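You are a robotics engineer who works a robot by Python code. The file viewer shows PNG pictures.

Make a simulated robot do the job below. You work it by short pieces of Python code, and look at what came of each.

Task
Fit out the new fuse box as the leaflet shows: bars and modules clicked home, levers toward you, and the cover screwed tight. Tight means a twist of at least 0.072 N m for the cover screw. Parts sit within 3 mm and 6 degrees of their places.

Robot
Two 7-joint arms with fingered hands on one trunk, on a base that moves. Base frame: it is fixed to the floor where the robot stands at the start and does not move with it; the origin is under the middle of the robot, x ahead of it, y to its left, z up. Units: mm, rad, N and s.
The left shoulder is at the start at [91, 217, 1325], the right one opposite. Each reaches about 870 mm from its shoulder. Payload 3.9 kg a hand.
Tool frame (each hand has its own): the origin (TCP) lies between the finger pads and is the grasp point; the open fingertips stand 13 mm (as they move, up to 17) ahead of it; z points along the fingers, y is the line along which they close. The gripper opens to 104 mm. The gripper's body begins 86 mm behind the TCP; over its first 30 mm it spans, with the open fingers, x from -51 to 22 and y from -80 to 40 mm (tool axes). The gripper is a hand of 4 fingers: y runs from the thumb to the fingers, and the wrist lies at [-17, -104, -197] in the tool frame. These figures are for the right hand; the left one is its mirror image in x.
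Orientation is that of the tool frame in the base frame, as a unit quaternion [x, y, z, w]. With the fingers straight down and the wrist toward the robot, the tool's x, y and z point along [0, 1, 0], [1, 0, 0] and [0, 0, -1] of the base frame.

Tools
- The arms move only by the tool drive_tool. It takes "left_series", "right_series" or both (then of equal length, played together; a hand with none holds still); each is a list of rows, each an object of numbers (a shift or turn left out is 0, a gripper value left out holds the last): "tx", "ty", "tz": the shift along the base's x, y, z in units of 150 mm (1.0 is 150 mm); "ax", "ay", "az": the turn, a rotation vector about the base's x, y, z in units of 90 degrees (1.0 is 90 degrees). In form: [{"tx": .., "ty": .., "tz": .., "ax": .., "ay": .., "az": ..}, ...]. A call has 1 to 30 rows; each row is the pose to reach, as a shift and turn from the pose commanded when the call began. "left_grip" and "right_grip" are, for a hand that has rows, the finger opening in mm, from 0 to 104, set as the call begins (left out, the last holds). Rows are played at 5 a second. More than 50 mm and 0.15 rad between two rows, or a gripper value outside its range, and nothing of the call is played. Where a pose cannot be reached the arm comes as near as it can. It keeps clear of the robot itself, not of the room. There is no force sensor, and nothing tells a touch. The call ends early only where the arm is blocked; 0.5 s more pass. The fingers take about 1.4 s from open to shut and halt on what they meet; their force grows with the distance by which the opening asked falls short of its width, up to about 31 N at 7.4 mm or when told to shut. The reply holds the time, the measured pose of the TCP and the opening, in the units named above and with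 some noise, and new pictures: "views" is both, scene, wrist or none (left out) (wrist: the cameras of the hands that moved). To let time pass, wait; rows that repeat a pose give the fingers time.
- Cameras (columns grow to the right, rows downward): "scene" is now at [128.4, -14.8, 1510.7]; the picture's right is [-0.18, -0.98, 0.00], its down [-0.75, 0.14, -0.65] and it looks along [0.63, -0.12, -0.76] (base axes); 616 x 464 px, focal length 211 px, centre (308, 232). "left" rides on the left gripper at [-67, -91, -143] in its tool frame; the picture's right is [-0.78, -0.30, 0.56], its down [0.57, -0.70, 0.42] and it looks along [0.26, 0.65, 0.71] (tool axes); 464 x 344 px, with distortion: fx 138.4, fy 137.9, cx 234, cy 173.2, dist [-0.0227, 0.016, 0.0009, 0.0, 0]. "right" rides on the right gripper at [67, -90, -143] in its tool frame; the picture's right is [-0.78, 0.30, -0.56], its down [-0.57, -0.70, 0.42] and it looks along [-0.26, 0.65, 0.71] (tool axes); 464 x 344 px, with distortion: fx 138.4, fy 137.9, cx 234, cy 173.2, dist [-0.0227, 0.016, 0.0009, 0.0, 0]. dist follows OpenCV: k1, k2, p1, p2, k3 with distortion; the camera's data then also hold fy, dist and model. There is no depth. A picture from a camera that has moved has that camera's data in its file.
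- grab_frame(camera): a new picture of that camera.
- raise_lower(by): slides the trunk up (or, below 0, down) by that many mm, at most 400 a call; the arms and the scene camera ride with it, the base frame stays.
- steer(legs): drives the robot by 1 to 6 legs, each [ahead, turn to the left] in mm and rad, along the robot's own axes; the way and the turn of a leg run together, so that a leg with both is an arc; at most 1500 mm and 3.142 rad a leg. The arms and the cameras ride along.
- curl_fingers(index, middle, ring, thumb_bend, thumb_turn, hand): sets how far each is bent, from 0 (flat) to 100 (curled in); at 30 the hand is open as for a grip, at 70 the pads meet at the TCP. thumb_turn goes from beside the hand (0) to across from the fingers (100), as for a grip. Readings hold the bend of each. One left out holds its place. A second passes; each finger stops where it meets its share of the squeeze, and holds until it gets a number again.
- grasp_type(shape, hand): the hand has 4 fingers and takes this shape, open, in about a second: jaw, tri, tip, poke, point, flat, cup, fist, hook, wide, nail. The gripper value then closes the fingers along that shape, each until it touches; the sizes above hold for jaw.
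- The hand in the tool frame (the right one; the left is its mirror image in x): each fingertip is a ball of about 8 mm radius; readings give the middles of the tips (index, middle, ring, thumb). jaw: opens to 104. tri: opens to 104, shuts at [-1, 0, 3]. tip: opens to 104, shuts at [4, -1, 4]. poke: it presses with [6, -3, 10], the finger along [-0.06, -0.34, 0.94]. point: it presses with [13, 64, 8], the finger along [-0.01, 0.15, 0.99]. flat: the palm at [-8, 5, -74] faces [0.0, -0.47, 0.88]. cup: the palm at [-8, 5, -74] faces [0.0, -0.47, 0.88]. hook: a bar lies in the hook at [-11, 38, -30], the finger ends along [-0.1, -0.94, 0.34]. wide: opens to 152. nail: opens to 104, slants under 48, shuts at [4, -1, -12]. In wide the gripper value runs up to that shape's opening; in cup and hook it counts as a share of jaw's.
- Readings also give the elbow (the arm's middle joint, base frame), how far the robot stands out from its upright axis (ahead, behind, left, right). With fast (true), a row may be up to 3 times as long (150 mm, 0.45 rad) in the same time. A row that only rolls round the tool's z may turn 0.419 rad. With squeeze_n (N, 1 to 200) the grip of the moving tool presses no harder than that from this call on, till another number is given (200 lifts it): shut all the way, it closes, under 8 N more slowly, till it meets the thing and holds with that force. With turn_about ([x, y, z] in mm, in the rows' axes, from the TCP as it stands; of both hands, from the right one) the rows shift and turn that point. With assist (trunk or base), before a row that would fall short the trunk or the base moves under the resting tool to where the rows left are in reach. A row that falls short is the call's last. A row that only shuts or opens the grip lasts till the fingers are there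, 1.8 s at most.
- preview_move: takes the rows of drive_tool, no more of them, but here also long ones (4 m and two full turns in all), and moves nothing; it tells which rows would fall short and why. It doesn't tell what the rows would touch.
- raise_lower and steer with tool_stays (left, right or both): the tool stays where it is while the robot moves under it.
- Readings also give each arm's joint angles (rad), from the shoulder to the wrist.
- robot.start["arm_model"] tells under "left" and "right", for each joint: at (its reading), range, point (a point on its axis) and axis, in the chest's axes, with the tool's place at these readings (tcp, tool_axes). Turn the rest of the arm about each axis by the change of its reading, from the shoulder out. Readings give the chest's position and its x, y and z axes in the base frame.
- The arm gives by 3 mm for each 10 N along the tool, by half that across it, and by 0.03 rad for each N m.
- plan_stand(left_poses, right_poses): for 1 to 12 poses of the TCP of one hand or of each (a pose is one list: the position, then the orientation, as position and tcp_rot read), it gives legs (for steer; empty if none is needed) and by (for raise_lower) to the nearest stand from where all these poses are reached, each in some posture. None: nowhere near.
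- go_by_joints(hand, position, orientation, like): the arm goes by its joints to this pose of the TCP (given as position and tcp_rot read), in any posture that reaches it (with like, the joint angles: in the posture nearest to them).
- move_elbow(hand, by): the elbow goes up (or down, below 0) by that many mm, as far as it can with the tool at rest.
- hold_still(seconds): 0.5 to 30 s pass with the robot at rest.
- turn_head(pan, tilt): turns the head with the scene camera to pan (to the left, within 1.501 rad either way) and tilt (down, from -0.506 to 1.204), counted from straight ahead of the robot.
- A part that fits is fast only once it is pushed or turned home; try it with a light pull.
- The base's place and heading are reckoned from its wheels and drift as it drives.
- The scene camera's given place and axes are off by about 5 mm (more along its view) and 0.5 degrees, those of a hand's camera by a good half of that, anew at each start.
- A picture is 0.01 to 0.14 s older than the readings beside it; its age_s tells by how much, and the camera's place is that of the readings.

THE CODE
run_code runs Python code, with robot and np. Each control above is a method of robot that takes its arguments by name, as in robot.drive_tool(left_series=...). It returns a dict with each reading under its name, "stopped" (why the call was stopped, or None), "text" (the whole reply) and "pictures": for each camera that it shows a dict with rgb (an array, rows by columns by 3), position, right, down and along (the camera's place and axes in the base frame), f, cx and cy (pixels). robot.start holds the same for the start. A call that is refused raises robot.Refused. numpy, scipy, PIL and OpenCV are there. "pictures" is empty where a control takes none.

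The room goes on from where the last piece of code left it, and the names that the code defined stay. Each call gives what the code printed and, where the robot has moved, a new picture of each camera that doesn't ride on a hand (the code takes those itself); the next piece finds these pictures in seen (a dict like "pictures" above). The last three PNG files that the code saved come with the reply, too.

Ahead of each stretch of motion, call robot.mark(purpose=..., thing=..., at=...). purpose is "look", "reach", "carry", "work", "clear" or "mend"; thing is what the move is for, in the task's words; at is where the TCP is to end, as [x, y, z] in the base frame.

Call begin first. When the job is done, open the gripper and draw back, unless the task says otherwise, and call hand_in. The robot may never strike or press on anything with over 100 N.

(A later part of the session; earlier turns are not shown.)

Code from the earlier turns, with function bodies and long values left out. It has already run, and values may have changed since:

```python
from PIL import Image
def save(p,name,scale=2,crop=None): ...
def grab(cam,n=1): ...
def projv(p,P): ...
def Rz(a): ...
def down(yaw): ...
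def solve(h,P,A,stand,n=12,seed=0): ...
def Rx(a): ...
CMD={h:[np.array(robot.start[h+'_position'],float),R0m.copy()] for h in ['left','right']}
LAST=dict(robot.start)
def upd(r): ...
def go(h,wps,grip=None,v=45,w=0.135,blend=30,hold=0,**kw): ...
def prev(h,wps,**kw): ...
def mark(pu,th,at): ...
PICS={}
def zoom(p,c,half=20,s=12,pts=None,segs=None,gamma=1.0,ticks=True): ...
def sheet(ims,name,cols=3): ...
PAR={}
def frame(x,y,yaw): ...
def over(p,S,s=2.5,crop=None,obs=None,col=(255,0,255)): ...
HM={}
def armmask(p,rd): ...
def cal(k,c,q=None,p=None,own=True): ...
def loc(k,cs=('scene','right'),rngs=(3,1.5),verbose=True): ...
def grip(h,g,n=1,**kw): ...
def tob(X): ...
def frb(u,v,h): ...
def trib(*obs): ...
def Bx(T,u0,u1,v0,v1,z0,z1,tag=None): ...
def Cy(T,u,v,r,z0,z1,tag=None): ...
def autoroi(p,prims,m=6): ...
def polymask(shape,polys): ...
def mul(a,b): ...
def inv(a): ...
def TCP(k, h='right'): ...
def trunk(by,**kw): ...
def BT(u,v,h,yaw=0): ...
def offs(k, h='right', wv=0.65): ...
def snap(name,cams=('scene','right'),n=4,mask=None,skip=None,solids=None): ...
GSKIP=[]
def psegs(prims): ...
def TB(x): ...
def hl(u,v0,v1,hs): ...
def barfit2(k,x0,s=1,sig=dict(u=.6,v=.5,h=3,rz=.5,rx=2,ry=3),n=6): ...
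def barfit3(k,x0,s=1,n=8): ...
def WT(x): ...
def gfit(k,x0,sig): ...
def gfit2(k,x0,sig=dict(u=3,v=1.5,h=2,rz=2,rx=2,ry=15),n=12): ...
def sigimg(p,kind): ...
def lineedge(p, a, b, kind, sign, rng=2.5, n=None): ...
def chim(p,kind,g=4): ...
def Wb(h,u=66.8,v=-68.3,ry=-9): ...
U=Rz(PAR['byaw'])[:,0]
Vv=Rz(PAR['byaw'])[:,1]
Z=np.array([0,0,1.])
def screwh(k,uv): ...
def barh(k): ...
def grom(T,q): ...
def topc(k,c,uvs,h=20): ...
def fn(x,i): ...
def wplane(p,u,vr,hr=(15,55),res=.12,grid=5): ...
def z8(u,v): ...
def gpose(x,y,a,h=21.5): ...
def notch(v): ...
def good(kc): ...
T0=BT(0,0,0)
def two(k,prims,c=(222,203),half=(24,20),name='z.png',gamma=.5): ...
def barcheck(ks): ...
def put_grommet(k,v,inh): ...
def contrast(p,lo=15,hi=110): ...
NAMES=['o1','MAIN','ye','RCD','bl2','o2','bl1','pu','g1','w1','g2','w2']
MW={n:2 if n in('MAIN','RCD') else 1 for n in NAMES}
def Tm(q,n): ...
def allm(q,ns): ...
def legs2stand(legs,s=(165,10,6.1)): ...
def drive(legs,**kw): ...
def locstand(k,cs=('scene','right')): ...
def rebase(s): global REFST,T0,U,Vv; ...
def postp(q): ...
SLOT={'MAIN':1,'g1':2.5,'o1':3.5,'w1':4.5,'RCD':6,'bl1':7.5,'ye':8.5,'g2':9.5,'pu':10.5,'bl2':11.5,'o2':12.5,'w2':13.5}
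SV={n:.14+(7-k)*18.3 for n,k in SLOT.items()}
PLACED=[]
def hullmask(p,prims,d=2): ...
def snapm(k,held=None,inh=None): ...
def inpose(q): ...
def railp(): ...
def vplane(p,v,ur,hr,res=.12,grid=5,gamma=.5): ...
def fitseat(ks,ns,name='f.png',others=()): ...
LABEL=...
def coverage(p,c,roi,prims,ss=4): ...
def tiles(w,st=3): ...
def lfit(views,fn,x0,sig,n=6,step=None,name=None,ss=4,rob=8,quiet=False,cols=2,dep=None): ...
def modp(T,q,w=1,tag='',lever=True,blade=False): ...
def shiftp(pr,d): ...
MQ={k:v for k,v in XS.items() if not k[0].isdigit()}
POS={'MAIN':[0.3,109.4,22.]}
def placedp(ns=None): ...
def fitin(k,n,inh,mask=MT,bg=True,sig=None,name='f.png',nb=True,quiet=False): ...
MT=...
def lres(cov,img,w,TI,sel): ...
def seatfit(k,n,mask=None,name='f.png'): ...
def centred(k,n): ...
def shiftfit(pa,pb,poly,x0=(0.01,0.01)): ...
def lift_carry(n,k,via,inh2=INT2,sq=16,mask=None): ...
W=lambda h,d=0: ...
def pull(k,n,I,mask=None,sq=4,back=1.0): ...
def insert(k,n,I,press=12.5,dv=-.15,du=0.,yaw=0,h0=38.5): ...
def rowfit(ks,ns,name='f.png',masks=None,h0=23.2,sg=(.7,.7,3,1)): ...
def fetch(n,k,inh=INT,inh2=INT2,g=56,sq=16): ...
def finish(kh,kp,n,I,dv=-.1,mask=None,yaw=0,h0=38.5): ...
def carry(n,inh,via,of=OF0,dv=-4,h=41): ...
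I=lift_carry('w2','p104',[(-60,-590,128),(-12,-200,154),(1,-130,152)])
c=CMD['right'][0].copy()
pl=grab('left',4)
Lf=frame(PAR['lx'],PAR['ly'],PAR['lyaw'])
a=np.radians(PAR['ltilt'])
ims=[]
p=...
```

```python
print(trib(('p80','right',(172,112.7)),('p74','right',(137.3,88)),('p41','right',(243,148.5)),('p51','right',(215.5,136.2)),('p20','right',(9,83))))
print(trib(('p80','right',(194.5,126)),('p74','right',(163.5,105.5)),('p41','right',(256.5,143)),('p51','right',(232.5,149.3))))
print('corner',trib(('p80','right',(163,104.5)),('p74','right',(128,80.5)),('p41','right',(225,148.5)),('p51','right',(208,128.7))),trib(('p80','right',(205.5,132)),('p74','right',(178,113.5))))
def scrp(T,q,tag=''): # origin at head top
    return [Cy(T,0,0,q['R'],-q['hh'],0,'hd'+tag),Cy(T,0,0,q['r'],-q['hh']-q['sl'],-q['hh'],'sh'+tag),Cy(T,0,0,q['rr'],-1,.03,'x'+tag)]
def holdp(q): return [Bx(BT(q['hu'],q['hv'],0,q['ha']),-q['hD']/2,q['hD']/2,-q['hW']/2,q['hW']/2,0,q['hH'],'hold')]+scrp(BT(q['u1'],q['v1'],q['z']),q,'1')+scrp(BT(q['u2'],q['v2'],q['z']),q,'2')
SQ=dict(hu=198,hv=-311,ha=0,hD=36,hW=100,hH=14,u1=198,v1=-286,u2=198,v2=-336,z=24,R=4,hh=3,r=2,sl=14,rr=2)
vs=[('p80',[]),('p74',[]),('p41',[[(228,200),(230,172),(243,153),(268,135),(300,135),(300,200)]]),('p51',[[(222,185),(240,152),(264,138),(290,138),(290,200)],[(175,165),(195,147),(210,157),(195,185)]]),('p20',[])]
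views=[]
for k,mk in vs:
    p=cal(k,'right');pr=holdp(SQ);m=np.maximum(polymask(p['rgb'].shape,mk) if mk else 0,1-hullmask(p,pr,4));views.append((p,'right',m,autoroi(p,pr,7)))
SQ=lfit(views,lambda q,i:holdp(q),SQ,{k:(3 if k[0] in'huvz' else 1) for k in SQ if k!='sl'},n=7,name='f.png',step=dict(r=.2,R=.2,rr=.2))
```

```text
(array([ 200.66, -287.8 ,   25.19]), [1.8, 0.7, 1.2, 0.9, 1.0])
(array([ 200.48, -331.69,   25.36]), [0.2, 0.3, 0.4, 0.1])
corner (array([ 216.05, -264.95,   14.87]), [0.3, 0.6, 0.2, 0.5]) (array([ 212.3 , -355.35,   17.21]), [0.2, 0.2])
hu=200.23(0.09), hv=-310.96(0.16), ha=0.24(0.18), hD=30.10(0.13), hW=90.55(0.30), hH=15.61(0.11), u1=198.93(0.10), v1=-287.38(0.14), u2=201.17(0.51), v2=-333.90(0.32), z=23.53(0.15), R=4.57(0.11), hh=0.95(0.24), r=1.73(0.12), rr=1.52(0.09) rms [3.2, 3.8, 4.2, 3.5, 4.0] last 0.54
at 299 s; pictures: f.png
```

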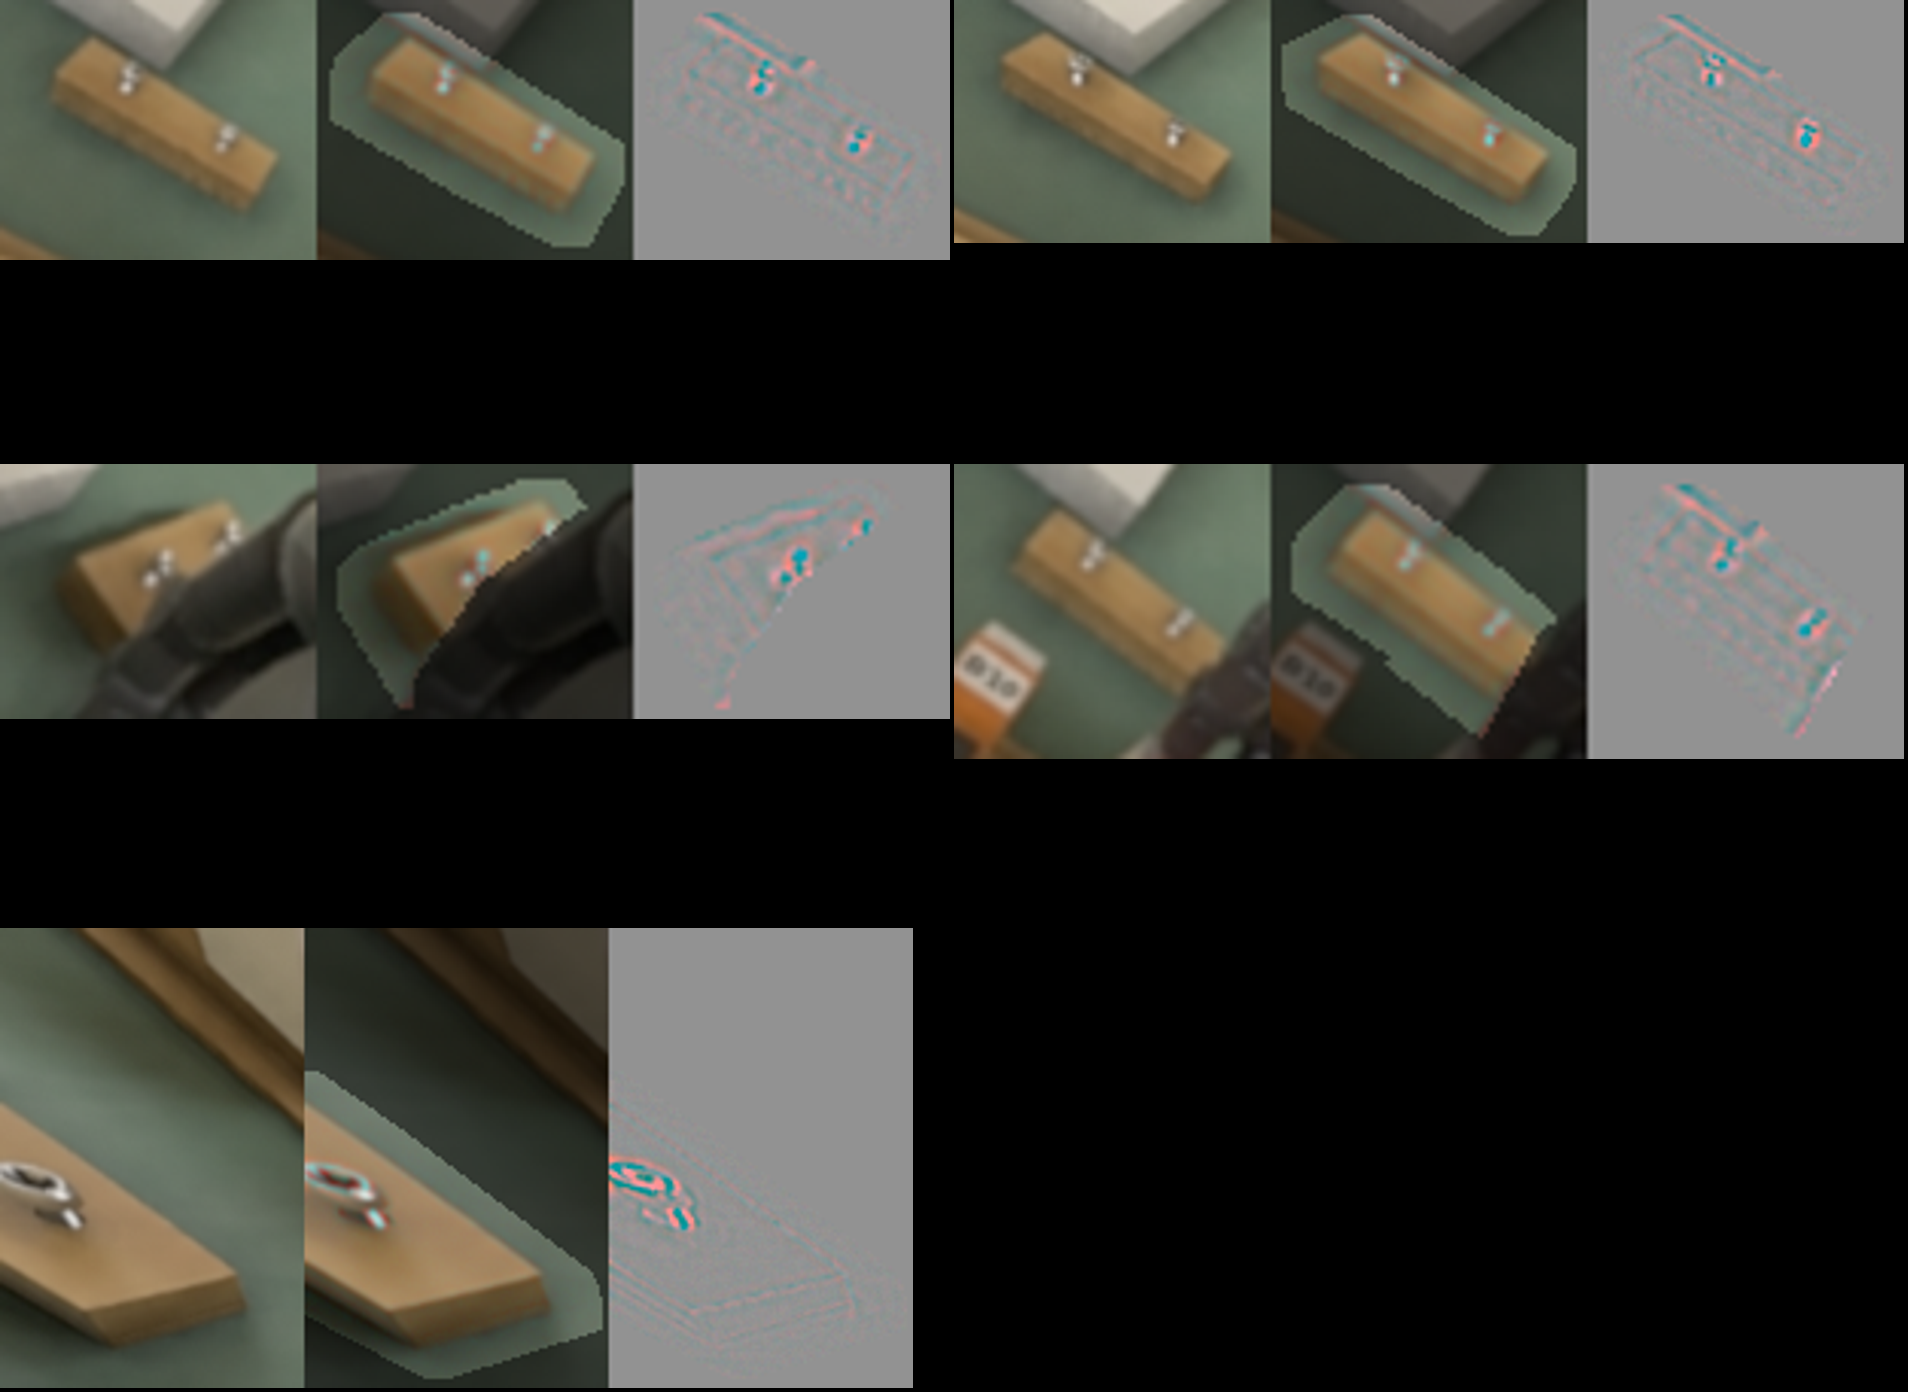

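```python
print('wall spot',trib(('p45','right',(1075/3,130/3)),('p49','right',(1152/3,320/3)),('p50','right',(852/3,150/3))))
def bstand(u,v,hd,cz): x=frb(u,v,0);return (x[0],x[1],PAR['byaw']+hd,cz)
def covgrasp(u,v,h,th):
    A=down(PAR['byaw']+th);return (frb(u,v,h)+A@[5,61.2,-24],A)
def ends(u,v,h,yaw=0,out=0,roll=5):
    # tool poses of both hands against the cover's ends; (u,v,h): middle of the cover's underside
    Tc=BT(u,v,h,yaw);o={}
    for hd,s in(('right',1),('left',-1)):
        A=Rx(s*roll)@Rz(-s*7.4)@down(0);mid=np.array([s*5.1,-.5,3.2])
        o[hd]=mul(Tc,(np.array([27,-s*(170+8.5+out),14.])-A@mid,A))
    return o
print(ends(0,0,0)['right'][1].round(2))
for st in[bstand(-376,68,2,1265),bstand(-366,66,3,1280)]:
    print([ (lambda r:(round(r[0][0],2),round(r[0][1][3],2)) if r else None)(solve('right',*covgrasp(*x),st,n=8)) for x in[(338,-120,0,0),(300,-110,70,20),(255,-100,80,90),(250,-85,80,160),(245,-80,0,180)]])
for st in[bstand(-376,68,2,1380),bstand(-376,68,2,1400)]:
    for hd in('right','left'):
        print(hd,[ (lambda r:(round(r[0][0],2),round(r[0][1][3],2)) if r else None)(solve(hd,*ends(*x)[hd],st,n=8)) for x in[(245,-80,0),(245,-80,100),(0,0,100),(0,0,45)]])
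```

```text
wall spot (array([ 486.79, -148.83,  275.83]), [3.6, 3.2, 4.1])
[[ 0.02  1.   -0.01]
 [ 1.   -0.01  0.09]
 [ 0.09 -0.01 -1.  ]]
[(0.79, np.float64(0.82)), (0.97, np.float64(1.29)), (0.93, np.float64(1.0)), (0.34, np.float64(0.78)), (0.2, np.float64(0.98))]
[(0.81, np.float64(0.89)), (0.98, np.float64(1.34)), (0.96, np.float64(1.06)), (0.37, np.float64(0.85)), (0.18, np.float64(1.05))]
right [(0.89, np.float64(1.13)), (1.02, np.float64(1.46)), (0.25, np.float64(2.27)), (0.41, np.float64(2.1))]
left [(0.55, np.float64(0.91)), (0.71, np.float64(1.3)), (0.39, np.float64(2.13)), (0.53, np.float64(1.99))]
right [(0.86, np.float64(1.04)), (0.99, np.float64(1.41)), (0.3, np.float64(2.21)), (0.47, np.float64(2.04))]
left [(0.5, np.float64(0.79)), (0.68, np.float64(1.24)), (0.42, np.float64(2.09)), (0.59, np.float64(1.92))]
at 299 s; pictures: none, as the robot has not moved
```

```python
c=CMD['right'][0].copy();b=tob(c)
mark('clear',LABEL['w2'],frb(b[0],b[1],125))
go('right',[(c-.5*Z,None,.4),(frb(b[0],b[1],110),None,22),(frb(15,-135,140),None)],grip=56,blend=12,squeeze_n=25)
snapm('p107')
mark('reach','cover',covgrasp(338.3,-120.6,0,.4)[0])
go('right',[(frb(236,-296,205),down(PAR['byaw']-14))],blend=16)
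r=upd(robot.grasp_type(shape='jaw',hand='right'))
r=drive([[31,.265]])
trunk(-105)
CURST=3
snap('p108');PICS['p108']['skip']+=['rg','or','rail'];
for c_ in('scene','right'): PICS['p108'][('mask',c_)]=np.maximum(HM[c_] if c_!='scene' else armmask(PICS['p108'][c_],PICS['p108']['read']),0)
locstand('p108')
save(PICS['p108']['right'],'a.png',2.5)
```

```text
right t 301.0 pos [ 576.7 -242.4  979.9] err [-0.67 -3.28  0.21] roterr [0.09 0.12 0.16] grip 58.7 q [1.004, 1.115, -1.77, 2.232, 0.143, -1.105, 1.831] elb [354.4, -546.3, 1322.2]
('p107', 'scene') 602 med 0.09 [-0.17  0.03  0.32] [0.04 0.   0.01]
('p107', 'right') 409 med 0.08 [-0.51 -0.36 -0.28] [-0.07 -0.02 -0.07]
right t 303.6 pos [ 814.2 -375.9 1042.8] err [-1.02 -1.91 -1.89] roterr [-0.25 -0.07  0.43] grip 58.7 q [1.299, 1.0, -1.681, 1.513, 0.88, -0.702, 1.248] elb [409.6, -508.5, 1366.7]
left t 306.3 pos [ 523.7  444.2 1299.3] err [-0.99 -1.41 -0.6 ] roterr [0.  0.  0.2] grip 103.9 q [-0.374, 1.286, 0.857, 2.128, 1.588, -1.47, 0.031] elb [121.5, 422.7, 1316.5]
right t 306.3 pos [ 898.7 -188.1 1042.6] err [ 0.02 -3.74 -3.29] roterr [-0.24 -0.1   0.42] grip 94.0 q [1.297, 1.002, -1.677, 1.513, 0.88, -0.702, 1.248] elb [542.6, -424.6, 1370.0]
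[167.4, -80.0, 1373.0] 8.52226668600014 [167.9, -78.4, 0.145]
left t 308.3 pos [ 523.8  443.6 1194.7] err [-0.89 -2.01 -0.2 ] roterr [ 0.16 -0.01  0.2 ] grip 103.9 q [-0.372, 1.286, 0.857, 2.128, 1.588, -1.47, 0.031] elb [120.0, 424.5, 1213.4]
right t 308.3 pos [ 898.7 -186.9  937.7] err [ 0.02 -2.54 -3.19] roterr [-0.24 -0.1   0.42] grip 94.0 q [1.299, 1.0, -1.681, 1.511, 0.878, -0.7, 1.25] elb [542.0, -422.2, 1264.1]
[166.8, -80.9, 1269.3]
{'p108s': (591, 0.19), 'p108r': (499, 0.21)}
[np.float64(-0.83), np.float64(1.32), np.float64(0.04)]
{'p108s': (591, 0.18), 'p108r': (498, 0.22)}
[np.float64(-0.83), np.float64(1.32), np.float64(0.04)]
{'p108s': (586, 0.09), 'p108r': (499, 0.1)}
[np.float64(-0.71), np.float64(1.38), np.float64(0.09)]
{'p108s': (583, 0.09), 'p108r': (497, 0.11)}
[np.float64(-0.69), np.float64(1.29), np.float64(0.1)]
{'p108scene_t0': np.float64(-0.11), 'p108scene_r0': np.float64(0.03), 'p108scene_t1': np.float64(-0.13), 'p108scene_r1': np.float64(0.0), 'p108scene_t2': np.float64(0.17), 'p108scene_r2': np.float64(0.01), 'p108right_t0': np.float64(0.25), 'p108right_r0': np.float64(-0.06), 'p108right_t1': np.float64(-0.02), 'p108right_r1': np.float64(0.0), 'p108right_t2': np.float64(-0.51), 'p108right_r2': np.float64(-0.08)}
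at 309 s; pictures: scene, a.png
```

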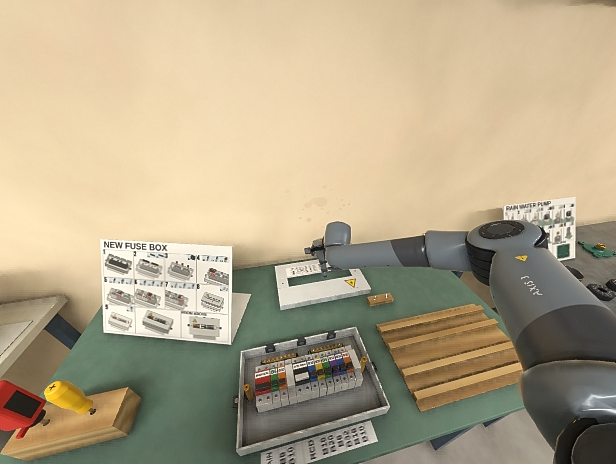

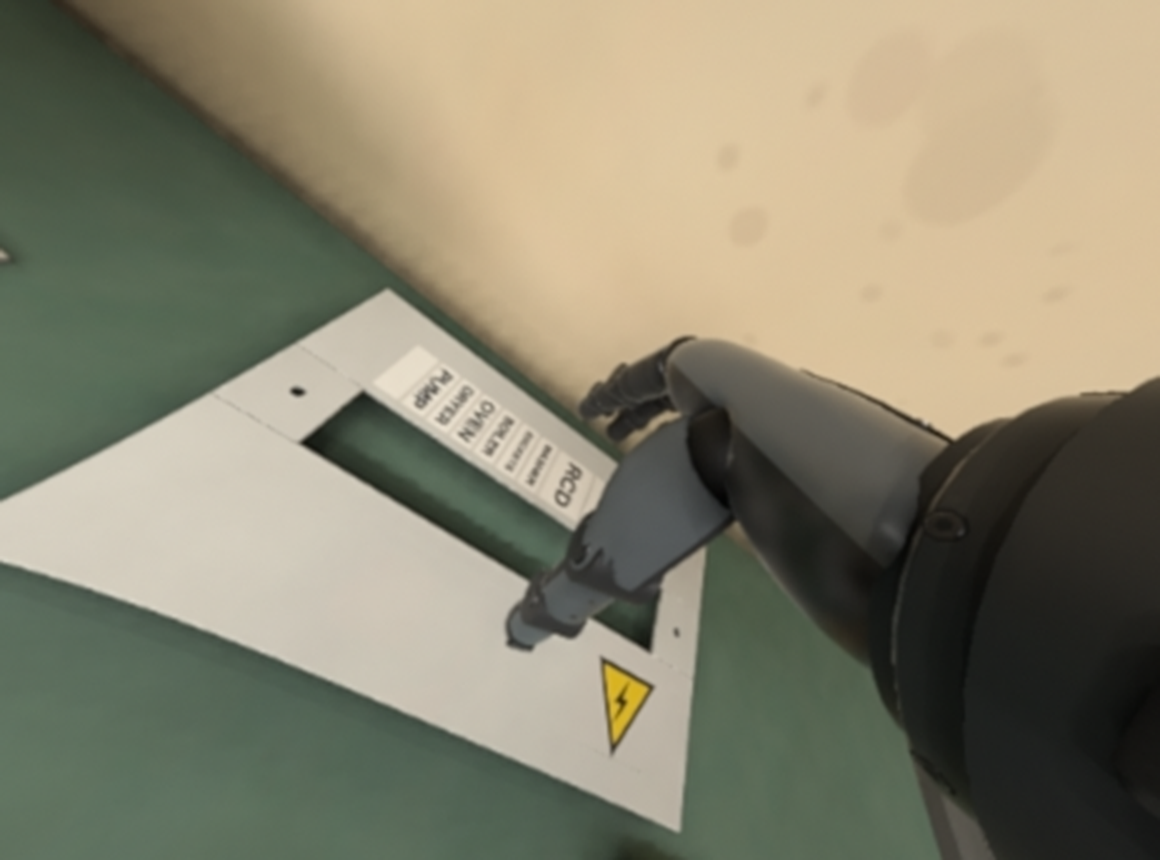

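```python
rebase(3)
GSKIP+=['rg','or','rail']
order=sorted(NAMES,key=lambda n:SLOT[n])
PICS['p108']['scene']=grab('scene',8)
for i in(0,4,8):
    rowfit([('p108','scene')],order[i:i+4],name=None,sg=(.4,.4,3,2))
p=cal('p108','scene')
sheet([zoom(p,(315,385),(85,62),9,gamma=.8)],'z.png',1)
save(PICS['p107']['right'],'a.png',3)
print(offs('p108',wv=1)[0],offs('p108',wv=0)[0])
```

```text
[('p108', 'scene')] MAIN u0.2 dv-0.2 h22.5 a0.5; g1 u-0.1 dv-0.2 h23.3 a0.6; o1 u0.2 dv-0.3 h22.6 a0.2; w1 u-0.2 dv-0.5 h22.4 a0.6
[('p108', 'scene')] RCD u-0.5 dv0.1 h24.7 a0.5; bl1 u0.0 dv0.1 h23.3 a0.4; ye u0.1 dv-0.0 h23.0 a0.6; g2 u-0.1 dv0.1 h23.3 a1.4
[('p108', 'scene')] pu u-0.1 dv0.1 h23.4 a1.9; bl2 u0.1 dv0.2 h22.9 a1.6; o2 u-0.1 dv0.2 h23.4 a0.7; w2 u-0.1 dv-0.1 h23.0 a0.9
[-0.55 -3.94 -3.04] [ 0.02 -2.54 -3.19]
at 312 s; pictures: z.png, a.png
```

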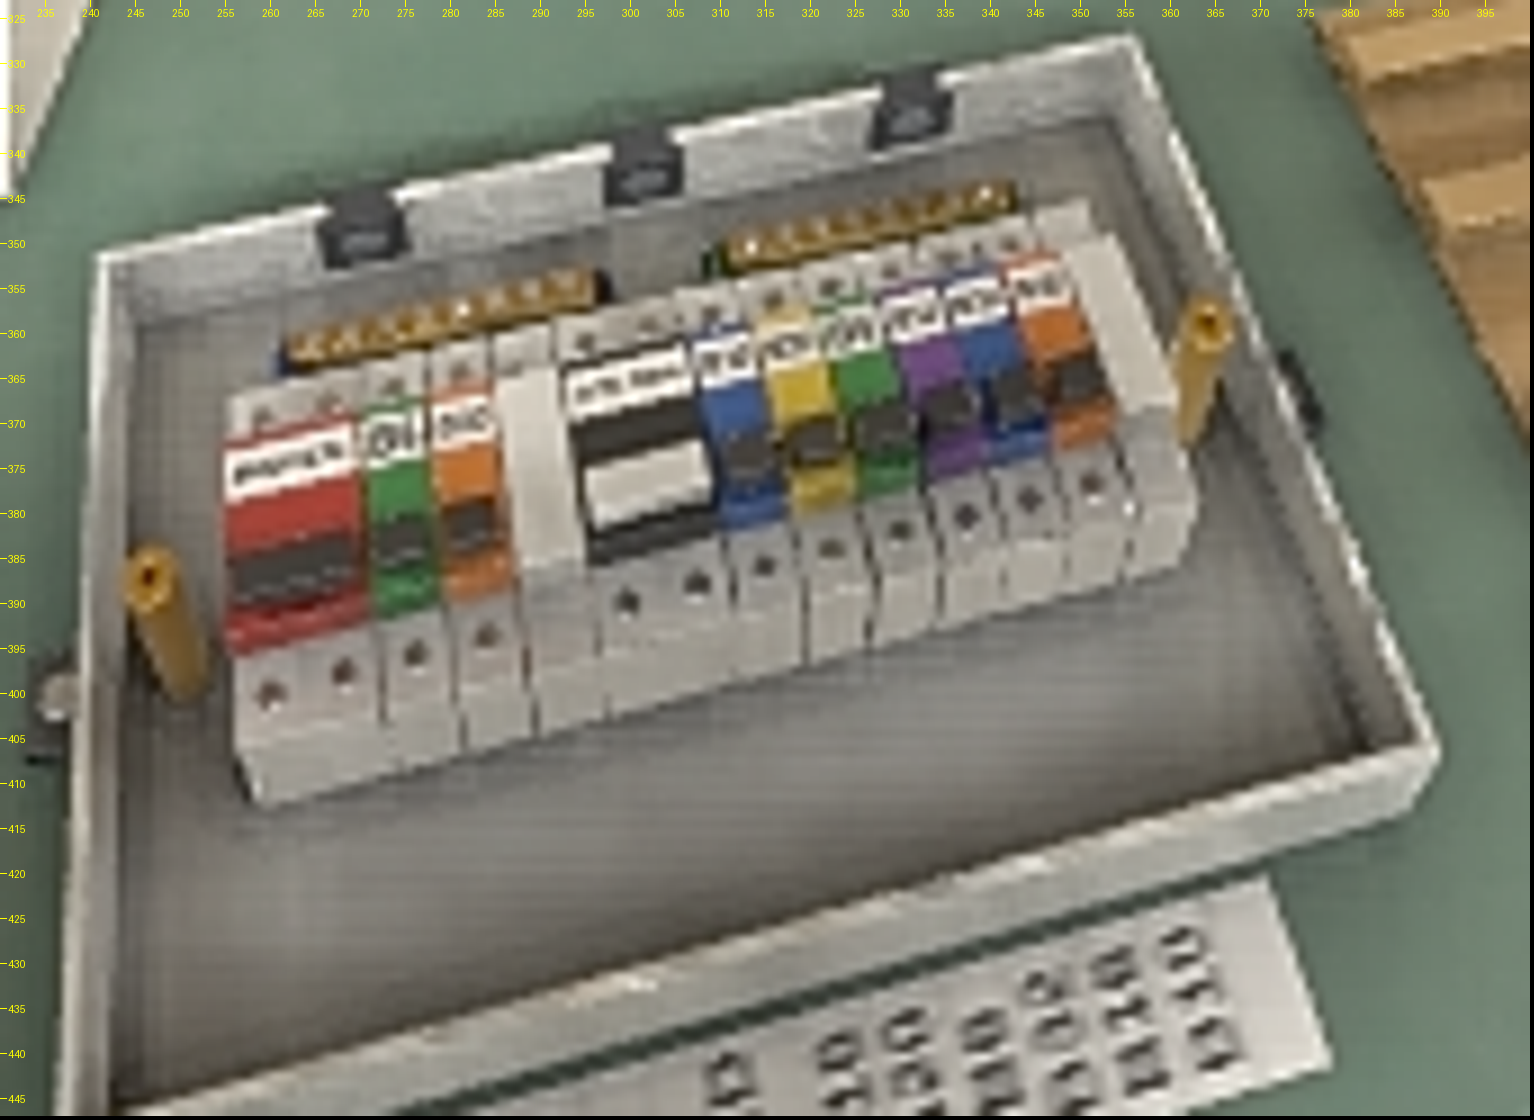

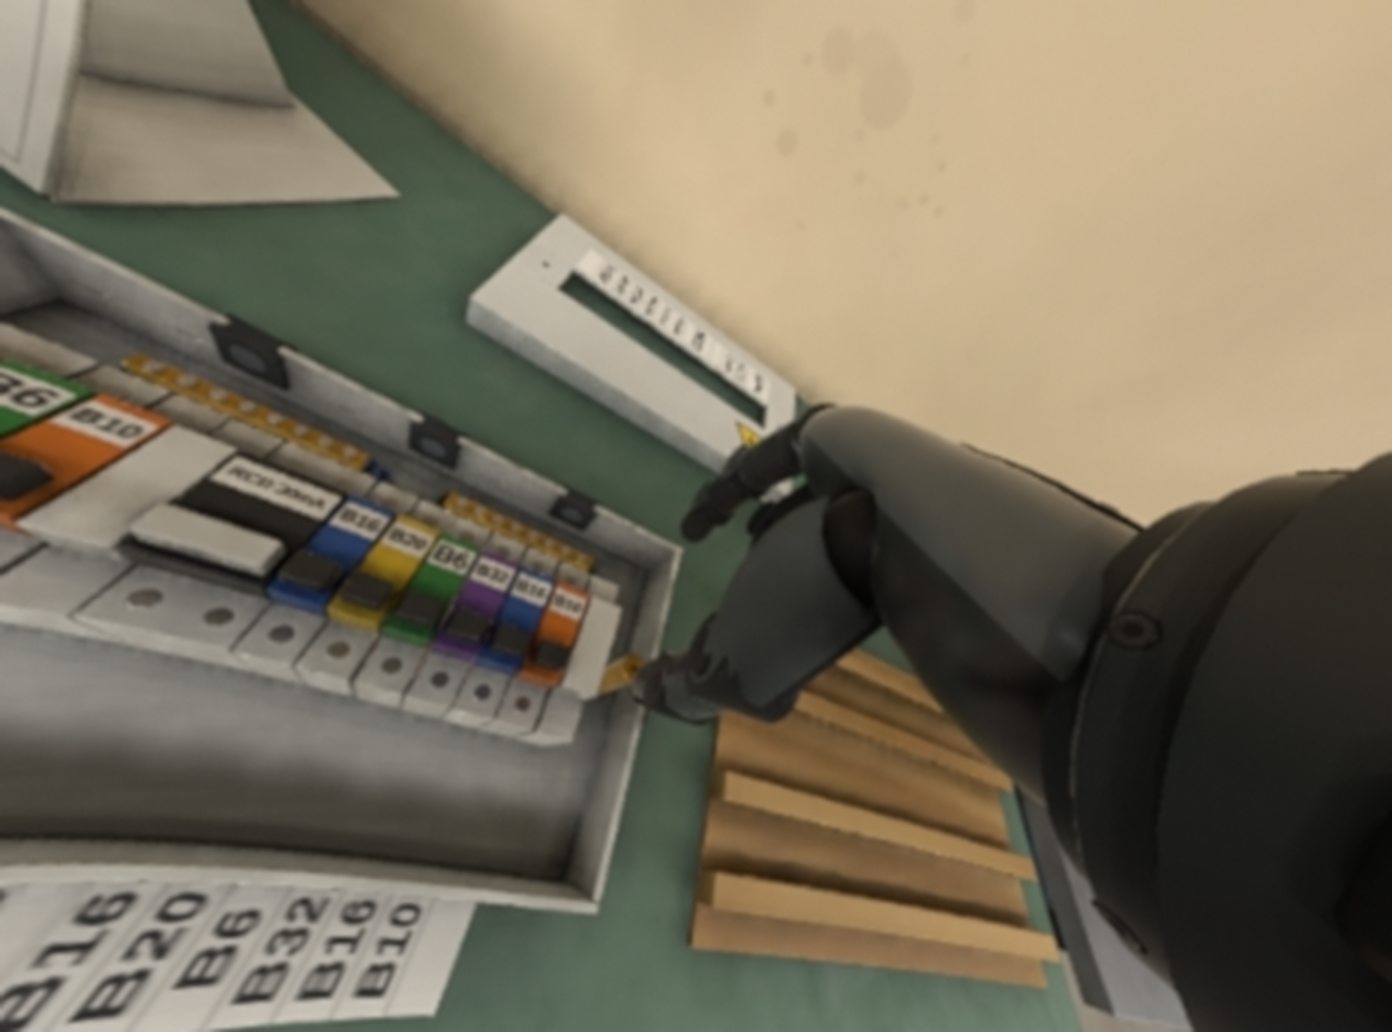

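```python
MX=[(213,185),(224,170),(248,145),(300,145),(300,250),(193,250),(192,235),(202,228)]
for k,mk in(('p107',None),('p81',MX),('p82',MX),('p84',MX),('p85',MX),('p87',MX)):
    rowfit([(k,'right')],['w1','RCD','bl1'],masks=[mk],name=None,sg=(.7,.7,3,2))
rowfit([('p107','right'),('p84','right'),('p108','scene')],['o1','w1','RCD','bl1'],masks=[None,MX,None],sg=(.7,.7,3,2))
p=cal('p107','right');pr=[]
for n in['w1','RCD','bl1']:pr+=modp(BT(.1,SV[n]-.1,23.2,.4),MQ,MW[n],n,False)
sheet([zoom(p,(65,185),(62,42),8,gamma=.8),zoom(p,(65,185),(62,42),8,gamma=.8,segs=psegs(pr))],'z.png',1)
```

```text
[('p107', 'right')] w1 u-0.8 dv-0.9 h23.0 a0.9; RCD u-0.1 dv-0.8 h23.6 a0.8; bl1 u0.2 dv-0.3 h22.4 a0.3
[('p81', 'right')] w1 u0.2 dv-0.3 h21.3 a0.4; RCD u-0.0 dv0.2 h24.0 a0.7; bl1 u0.1 dv0.0 h23.6 a0.6
[('p82', 'right')] w1 u0.0 dv-0.3 h22.2 a0.4; RCD u0.0 dv0.1 h23.9 a0.6; bl1 u-0.0 dv0.1 h23.9 a0.2
[('p84', 'right')] w1 u0.2 dv-0.1 h21.2 a0.5; RCD u0.0 dv0.0 h23.9 a0.5; bl1 u0.3 dv0.0 h23.2 a0.3
[('p85', 'right')] w1 u-0.1 dv-0.3 h22.3 a0.5; RCD u-0.0 dv-0.1 h23.8 a0.6; bl1 u0.2 dv-0.1 h23.2 a0.5
[('p87', 'right')] w1 u-0.1 dv-0.2 h22.1 a0.6; RCD u0.0 dv-0.3 h23.9 a0.6; bl1 u0.2 dv0.0 h23.6 a0.4
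[('p107', 'right'), ('p84', 'right'), ('p108', 'scene')] o1 u0.4 dv-0.0 h22.1 a0.2; w1 u-0.3 dv-0.3 h22.0 a0.7; RCD u0.2 dv-0.3 h23.0 a0.7; bl1 u0.3 dv-0.2 h22.5 a0.3
at 312 s; pictures: f.png, z.png
```

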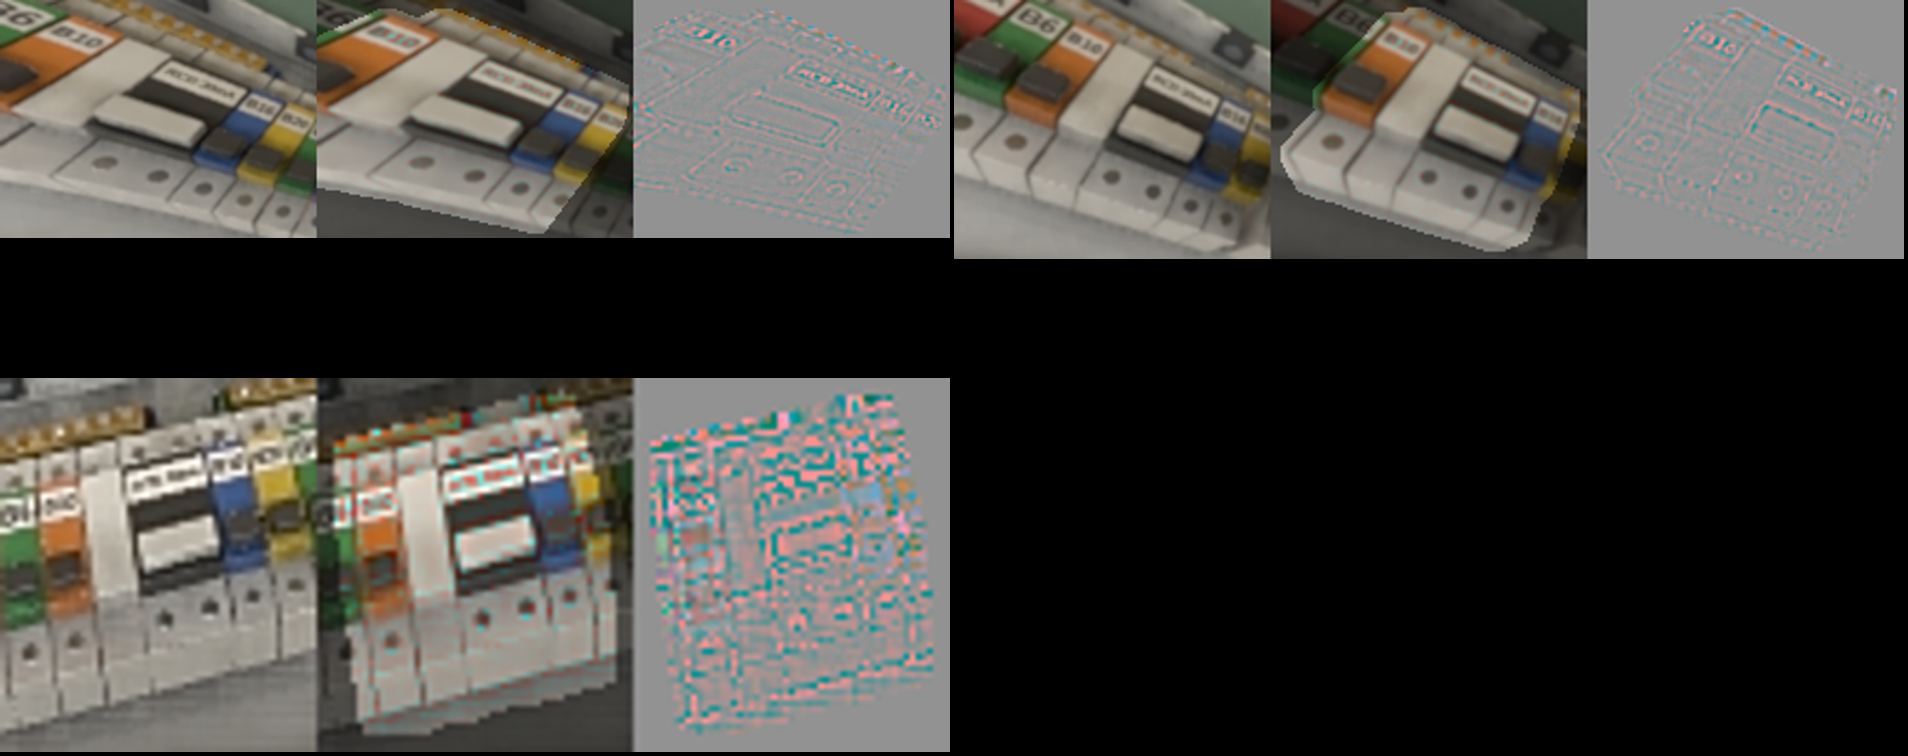

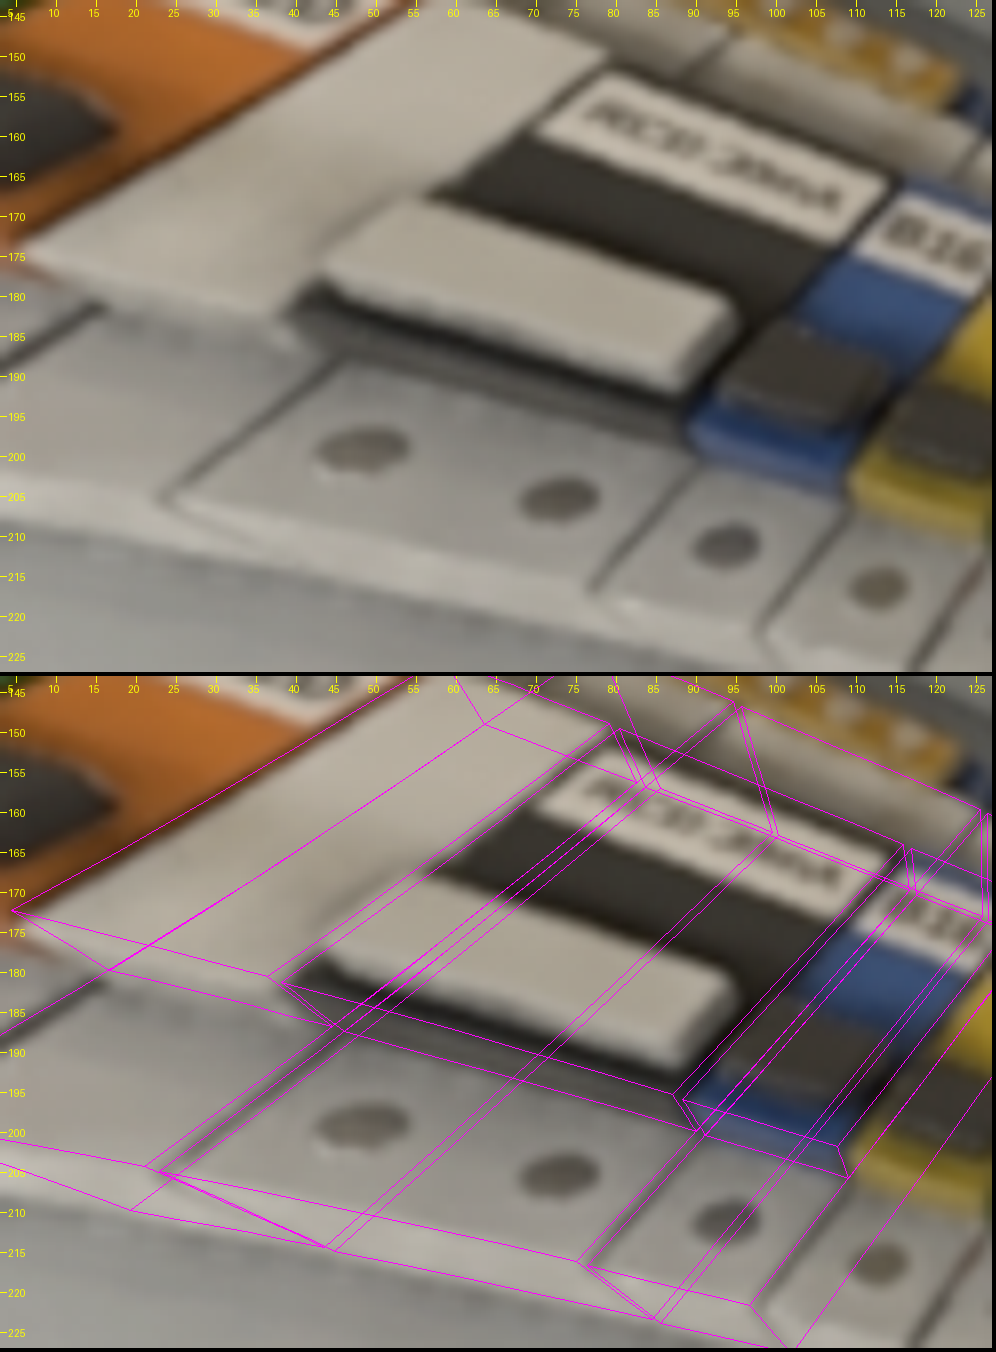

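```python
def covT(): return (np.array([PAR['cx'],PAR['cy'],PAR['tz']]),Rz(PAR['cyaw']))
cb=tob(covT()[0]);th0=PAR['cyaw']-PAR['byaw'];print(cb,th0)
G=covgrasp(cb[0],cb[1],0,th0);of=np.array([-.4,-2.5,-2.5])
mark('reach','cover',G[0])
go('right',[(G[0]-of+40*Z-12*U,G[1],30),(G[0]-of+20*Z,G[1],14)],grip=87,blend=12,squeeze_n=30)
snap('p109');loc('p109');print(offs('p109',wv=1)[0],offs('p109',wv=0)[0],LAST['right_fingertips'])
T=TCP('p109');print([tob(T[0]+T[1]@f)-cb for f in LAST['right_fingertips']])
save(PICS['p109']['right'],'a.png',2.5)
```

```text
[ 338.32 -120.62    0.  ] 0.38037749330989
right t 313.4 pos [ 957.5 -180.1  883.4] err [-0.61 -4.79 -2.79] roterr [-0.15 -0.17  0.17] grip 86.5 q [1.241, 0.693, -1.679, 1.018, 1.044, -0.576, 1.047] elb [564.5, -348.7, 1218.0]
('p109', 'scene') 581 med 0.10 [-0.22 -0.15  0.22] [0.03 0.01 0.01]
('p109', 'right') 518 med 0.17 [-0.25 -0.5   0.41] [-0.01 -0.05 -0.06]
[-1.05 -4.36 -3.15] [-0.61 -4.79 -2.79] [[10.8, 51.7, 4.2], [-10.4, 50.6, 3.4], [-34.3, 52.5, 0.6], [-0.5, -51.5, 3.2]]
[array([111.9 ,  14.95,  39.2 ]), array([111.02,  -6.25,  40.06]), array([113.16, -30.12,  42.93]), array([ 8.82,  2.59, 40.08])]
at 313 s; pictures: scene, a.png
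```

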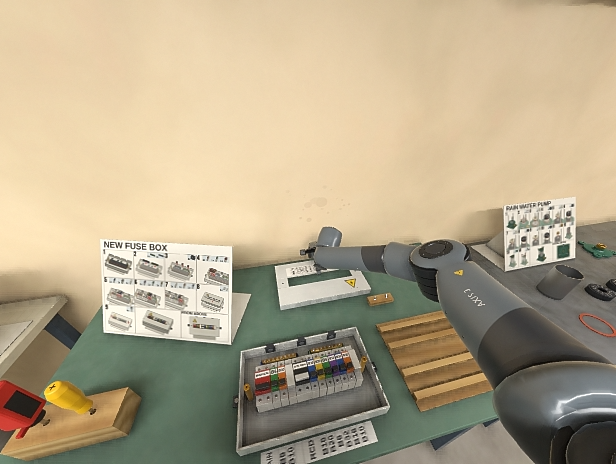

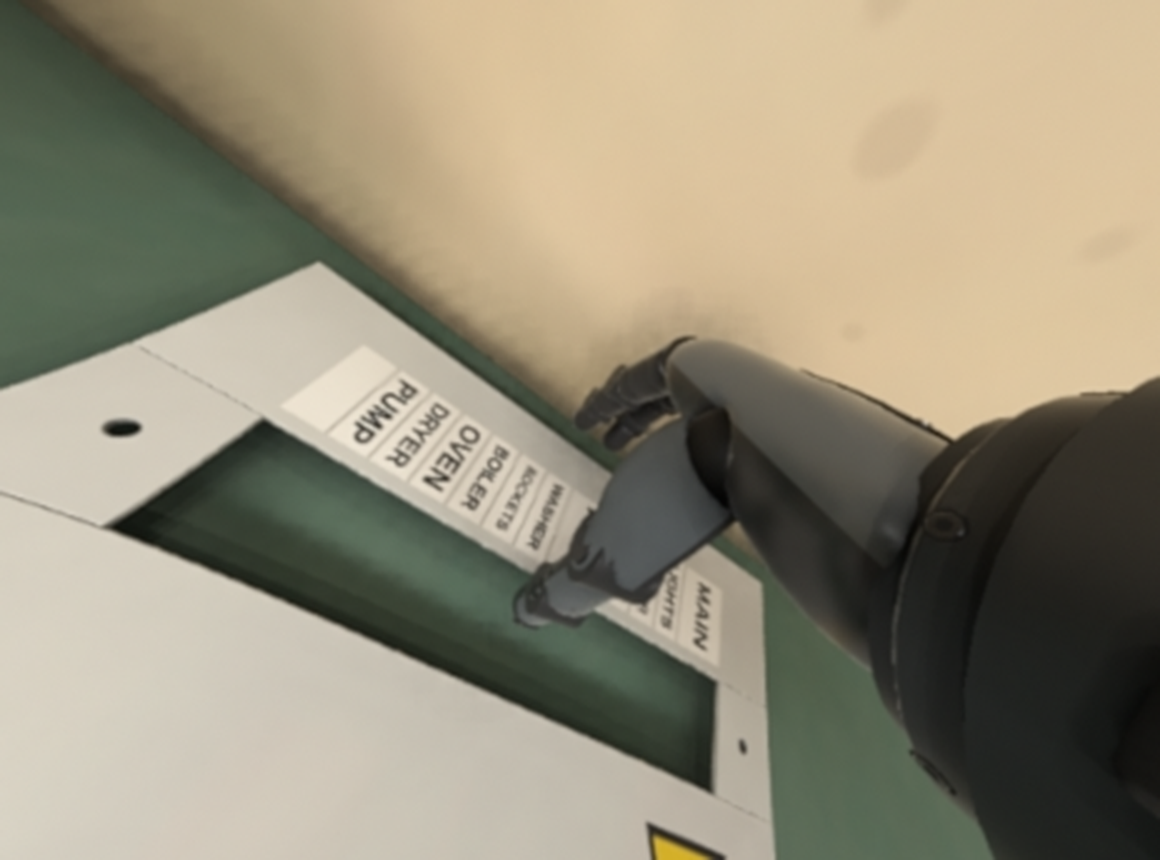

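```python
of=offs('p109',wv=.7)[0]
go('right',[(G[0]-of+.6*U,G[1],9)],blend=6)
r=grip('right',60,4,squeeze_n=30);print(r['right_fingertips'])
snap('p110',skip=['cov','win']);loc('p110')
print(tob(TCP('p110')[0])-cb)
save(PICS['p110']['right'],'a.png',2.5)
def covpath(s):
    th=180*s;u=np.interp(th,[0,10,20,35,150,180],[cb[0],305,280,256,255,245]);return u,cb[1]+(-80-cb[1])*s,th
P=[covgrasp(cb[0]-4,cb[1],40,th0)]+[covgrasp(u,v,np.interp(th,[0,30,165,180],[45,80,80,55]),th) for u,v,th in map(covpath,np.linspace(0,1,19)[1:])]+[covgrasp(245,-80,12,180)]
P=[(a-of,b_) for a,b_ in P]
prev('right',P,blend=16);
```

```text
right t 314.8 pos [ 959.  -177.2  864.6] err [-0.22 -3.95 -2.12] roterr [-0.23 -0.26  0.17] grip 86.6 q [1.211, 0.639, -1.679, 0.941, 1.044, -0.548, 1.033] elb [561.2, -339.6, 1205.7]
right t 316.4 pos [ 958.8 -177.3  864.3] err [-0.42 -4.05 -2.42] roterr [-0.14 -0.33  0.17] grip 73.5 q [1.21, 0.641, -1.679, 0.941, 1.037, -0.546, 1.038] elb [561.2, -339.6, 1205.7]
[[11.2, 42.4, 5.2], [-10.4, 43.4, 4.7], [-33.6, 43.8, -0.1], [0.6, -43.5, 2.8]]
('p110', 'scene') 466 med 0.09 [-0.25 -0.18  0.23] [0.03 0.   0.01]
('p110', 'right') 75 med 0.14 [ 0.1  -0.12 -0.01] [ 0.01  0.01 -0.02]
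[61.54  5.89 24.34]
27 every row is in reach
right fingertips at the last pose, as now bent (base frame): [[699.0, -188.0, 872.0], [695.0, -166.0, 873.0], [693.0, -144.0, 877.0], [783.0, -167.0, 874.0]]
at 316 s; pictures: scene, a.png
```

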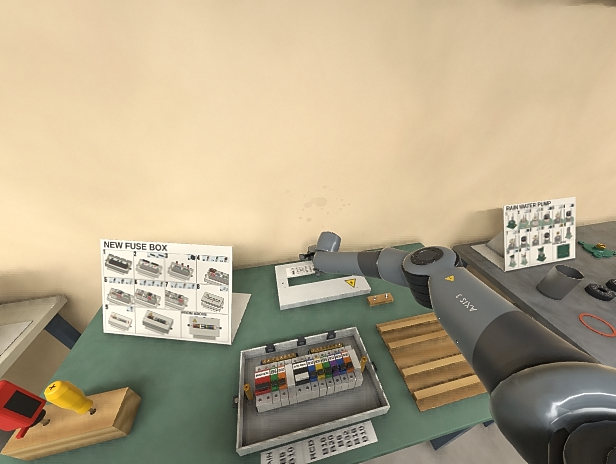

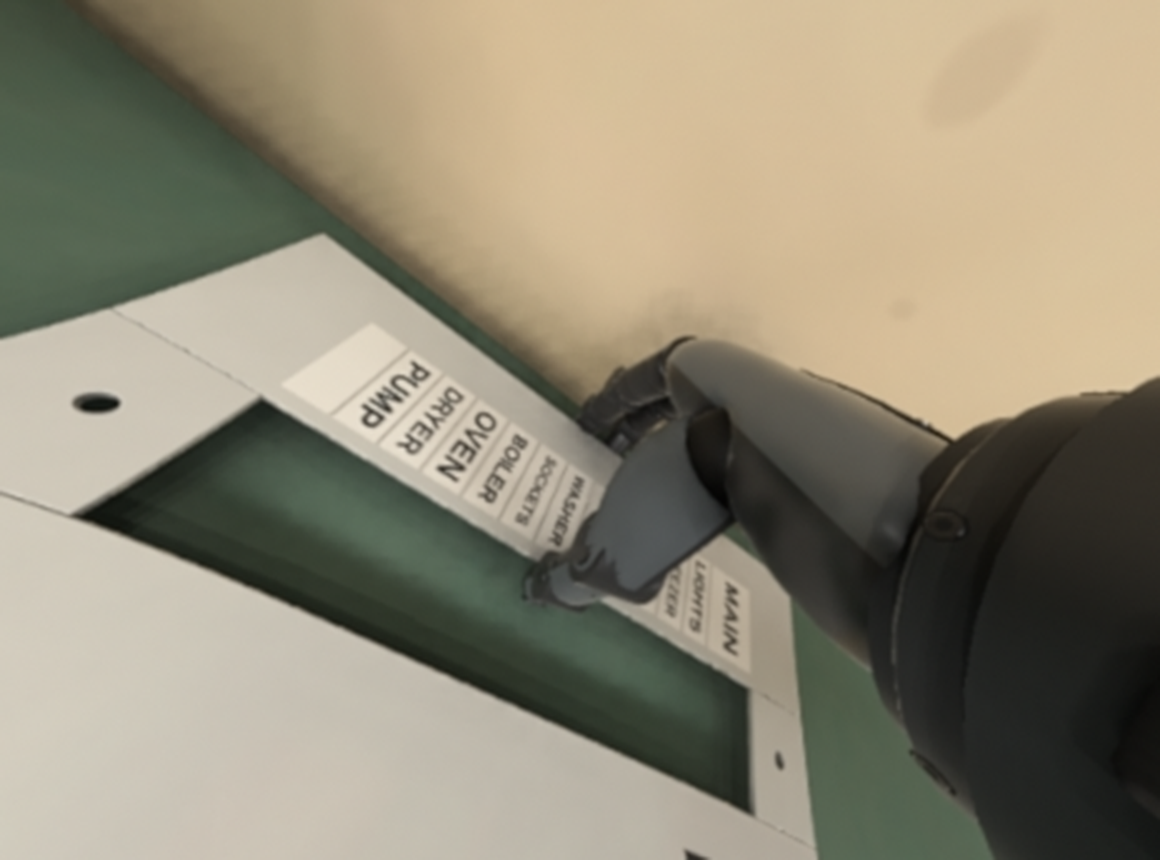

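```python
mark('carry','cover',P[-1][0])
go('right',[(CMD['right'][0]+8*Z,None,6),P[0]+(16,)],blend=8);print(LAST['right_fingertips'])
snap('p111',skip=['cov','win']);loc('p111')
def covp(T,q=None):
    q=q or CQ;a,b,w,l=q['D']/2,q['W']/2,q['wD']/2,q['wW']/2;H=q['H'];t=q['t']
    return [Bx(T,-a,-w,-b,b,H-t,H,'c'),Bx(T,w,a,-b,b,H-t,H,'c'),Bx(T,-w,w,l,b,H-t,H,'c'),Bx(T,-w,w,-b,-l,H-t,H,'c'),
            Bx(T,-a,-a+t,-b,b,0,H-t,'c'),Bx(T,a-t,a,-b,b,0,H-t,'c'),Bx(T,-a,a,b-t,b,0,H-t,'c'),Bx(T,-a,a,-b,-b+t,0,H-t,'c'),
            Cy(T,0,q['hv'],q['hr'],H-1,H+.03,'h'),Cy(T,0,-q['hv'],q['hr'],H-1,H+.03,'h')]
CQ=dict(D=199.6,W=339.9,wD=47.3,wW=256.4,H=26.3,t=4.,hv=148.6,hr=2.5)
INC=mul(inv(TCP('p110')),covT())
Tc=mul(TCP('p111'),INC)
sheet([zoom(cal('p111','scene'),Tc[0],(65,40),7,segs=psegs(covp(Tc)[:8])),over(cal('p111','right'),dict(enumerate(psegs(covp(Tc)[:4]))),2)],'z.png',2)
```

```text
right t 318.0 pos [ 955.6 -177.7  903.9] err [ 0.95 -3.94 -2.82] roterr [ 0.17 -0.15  0.17] grip 74.0 q [1.279, 0.747, -1.684, 1.105, 1.045, -0.606, 1.075] elb [564.7, -361.8, 1232.0]
[[11.2, 42.4, 5.2], [-10.4, 43.4, 4.7], [-33.6, 43.8, -0.1], [0.6, -43.1, 3.9]]
('p111', 'scene') 464 med 0.09 [-0.17 -0.18  0.23] [0.03 0.   0.01]
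('p111', 'right') 0  [0. 0. 0.] [0. 0. 0.]
at 318 s; pictures: scene, z.png
```

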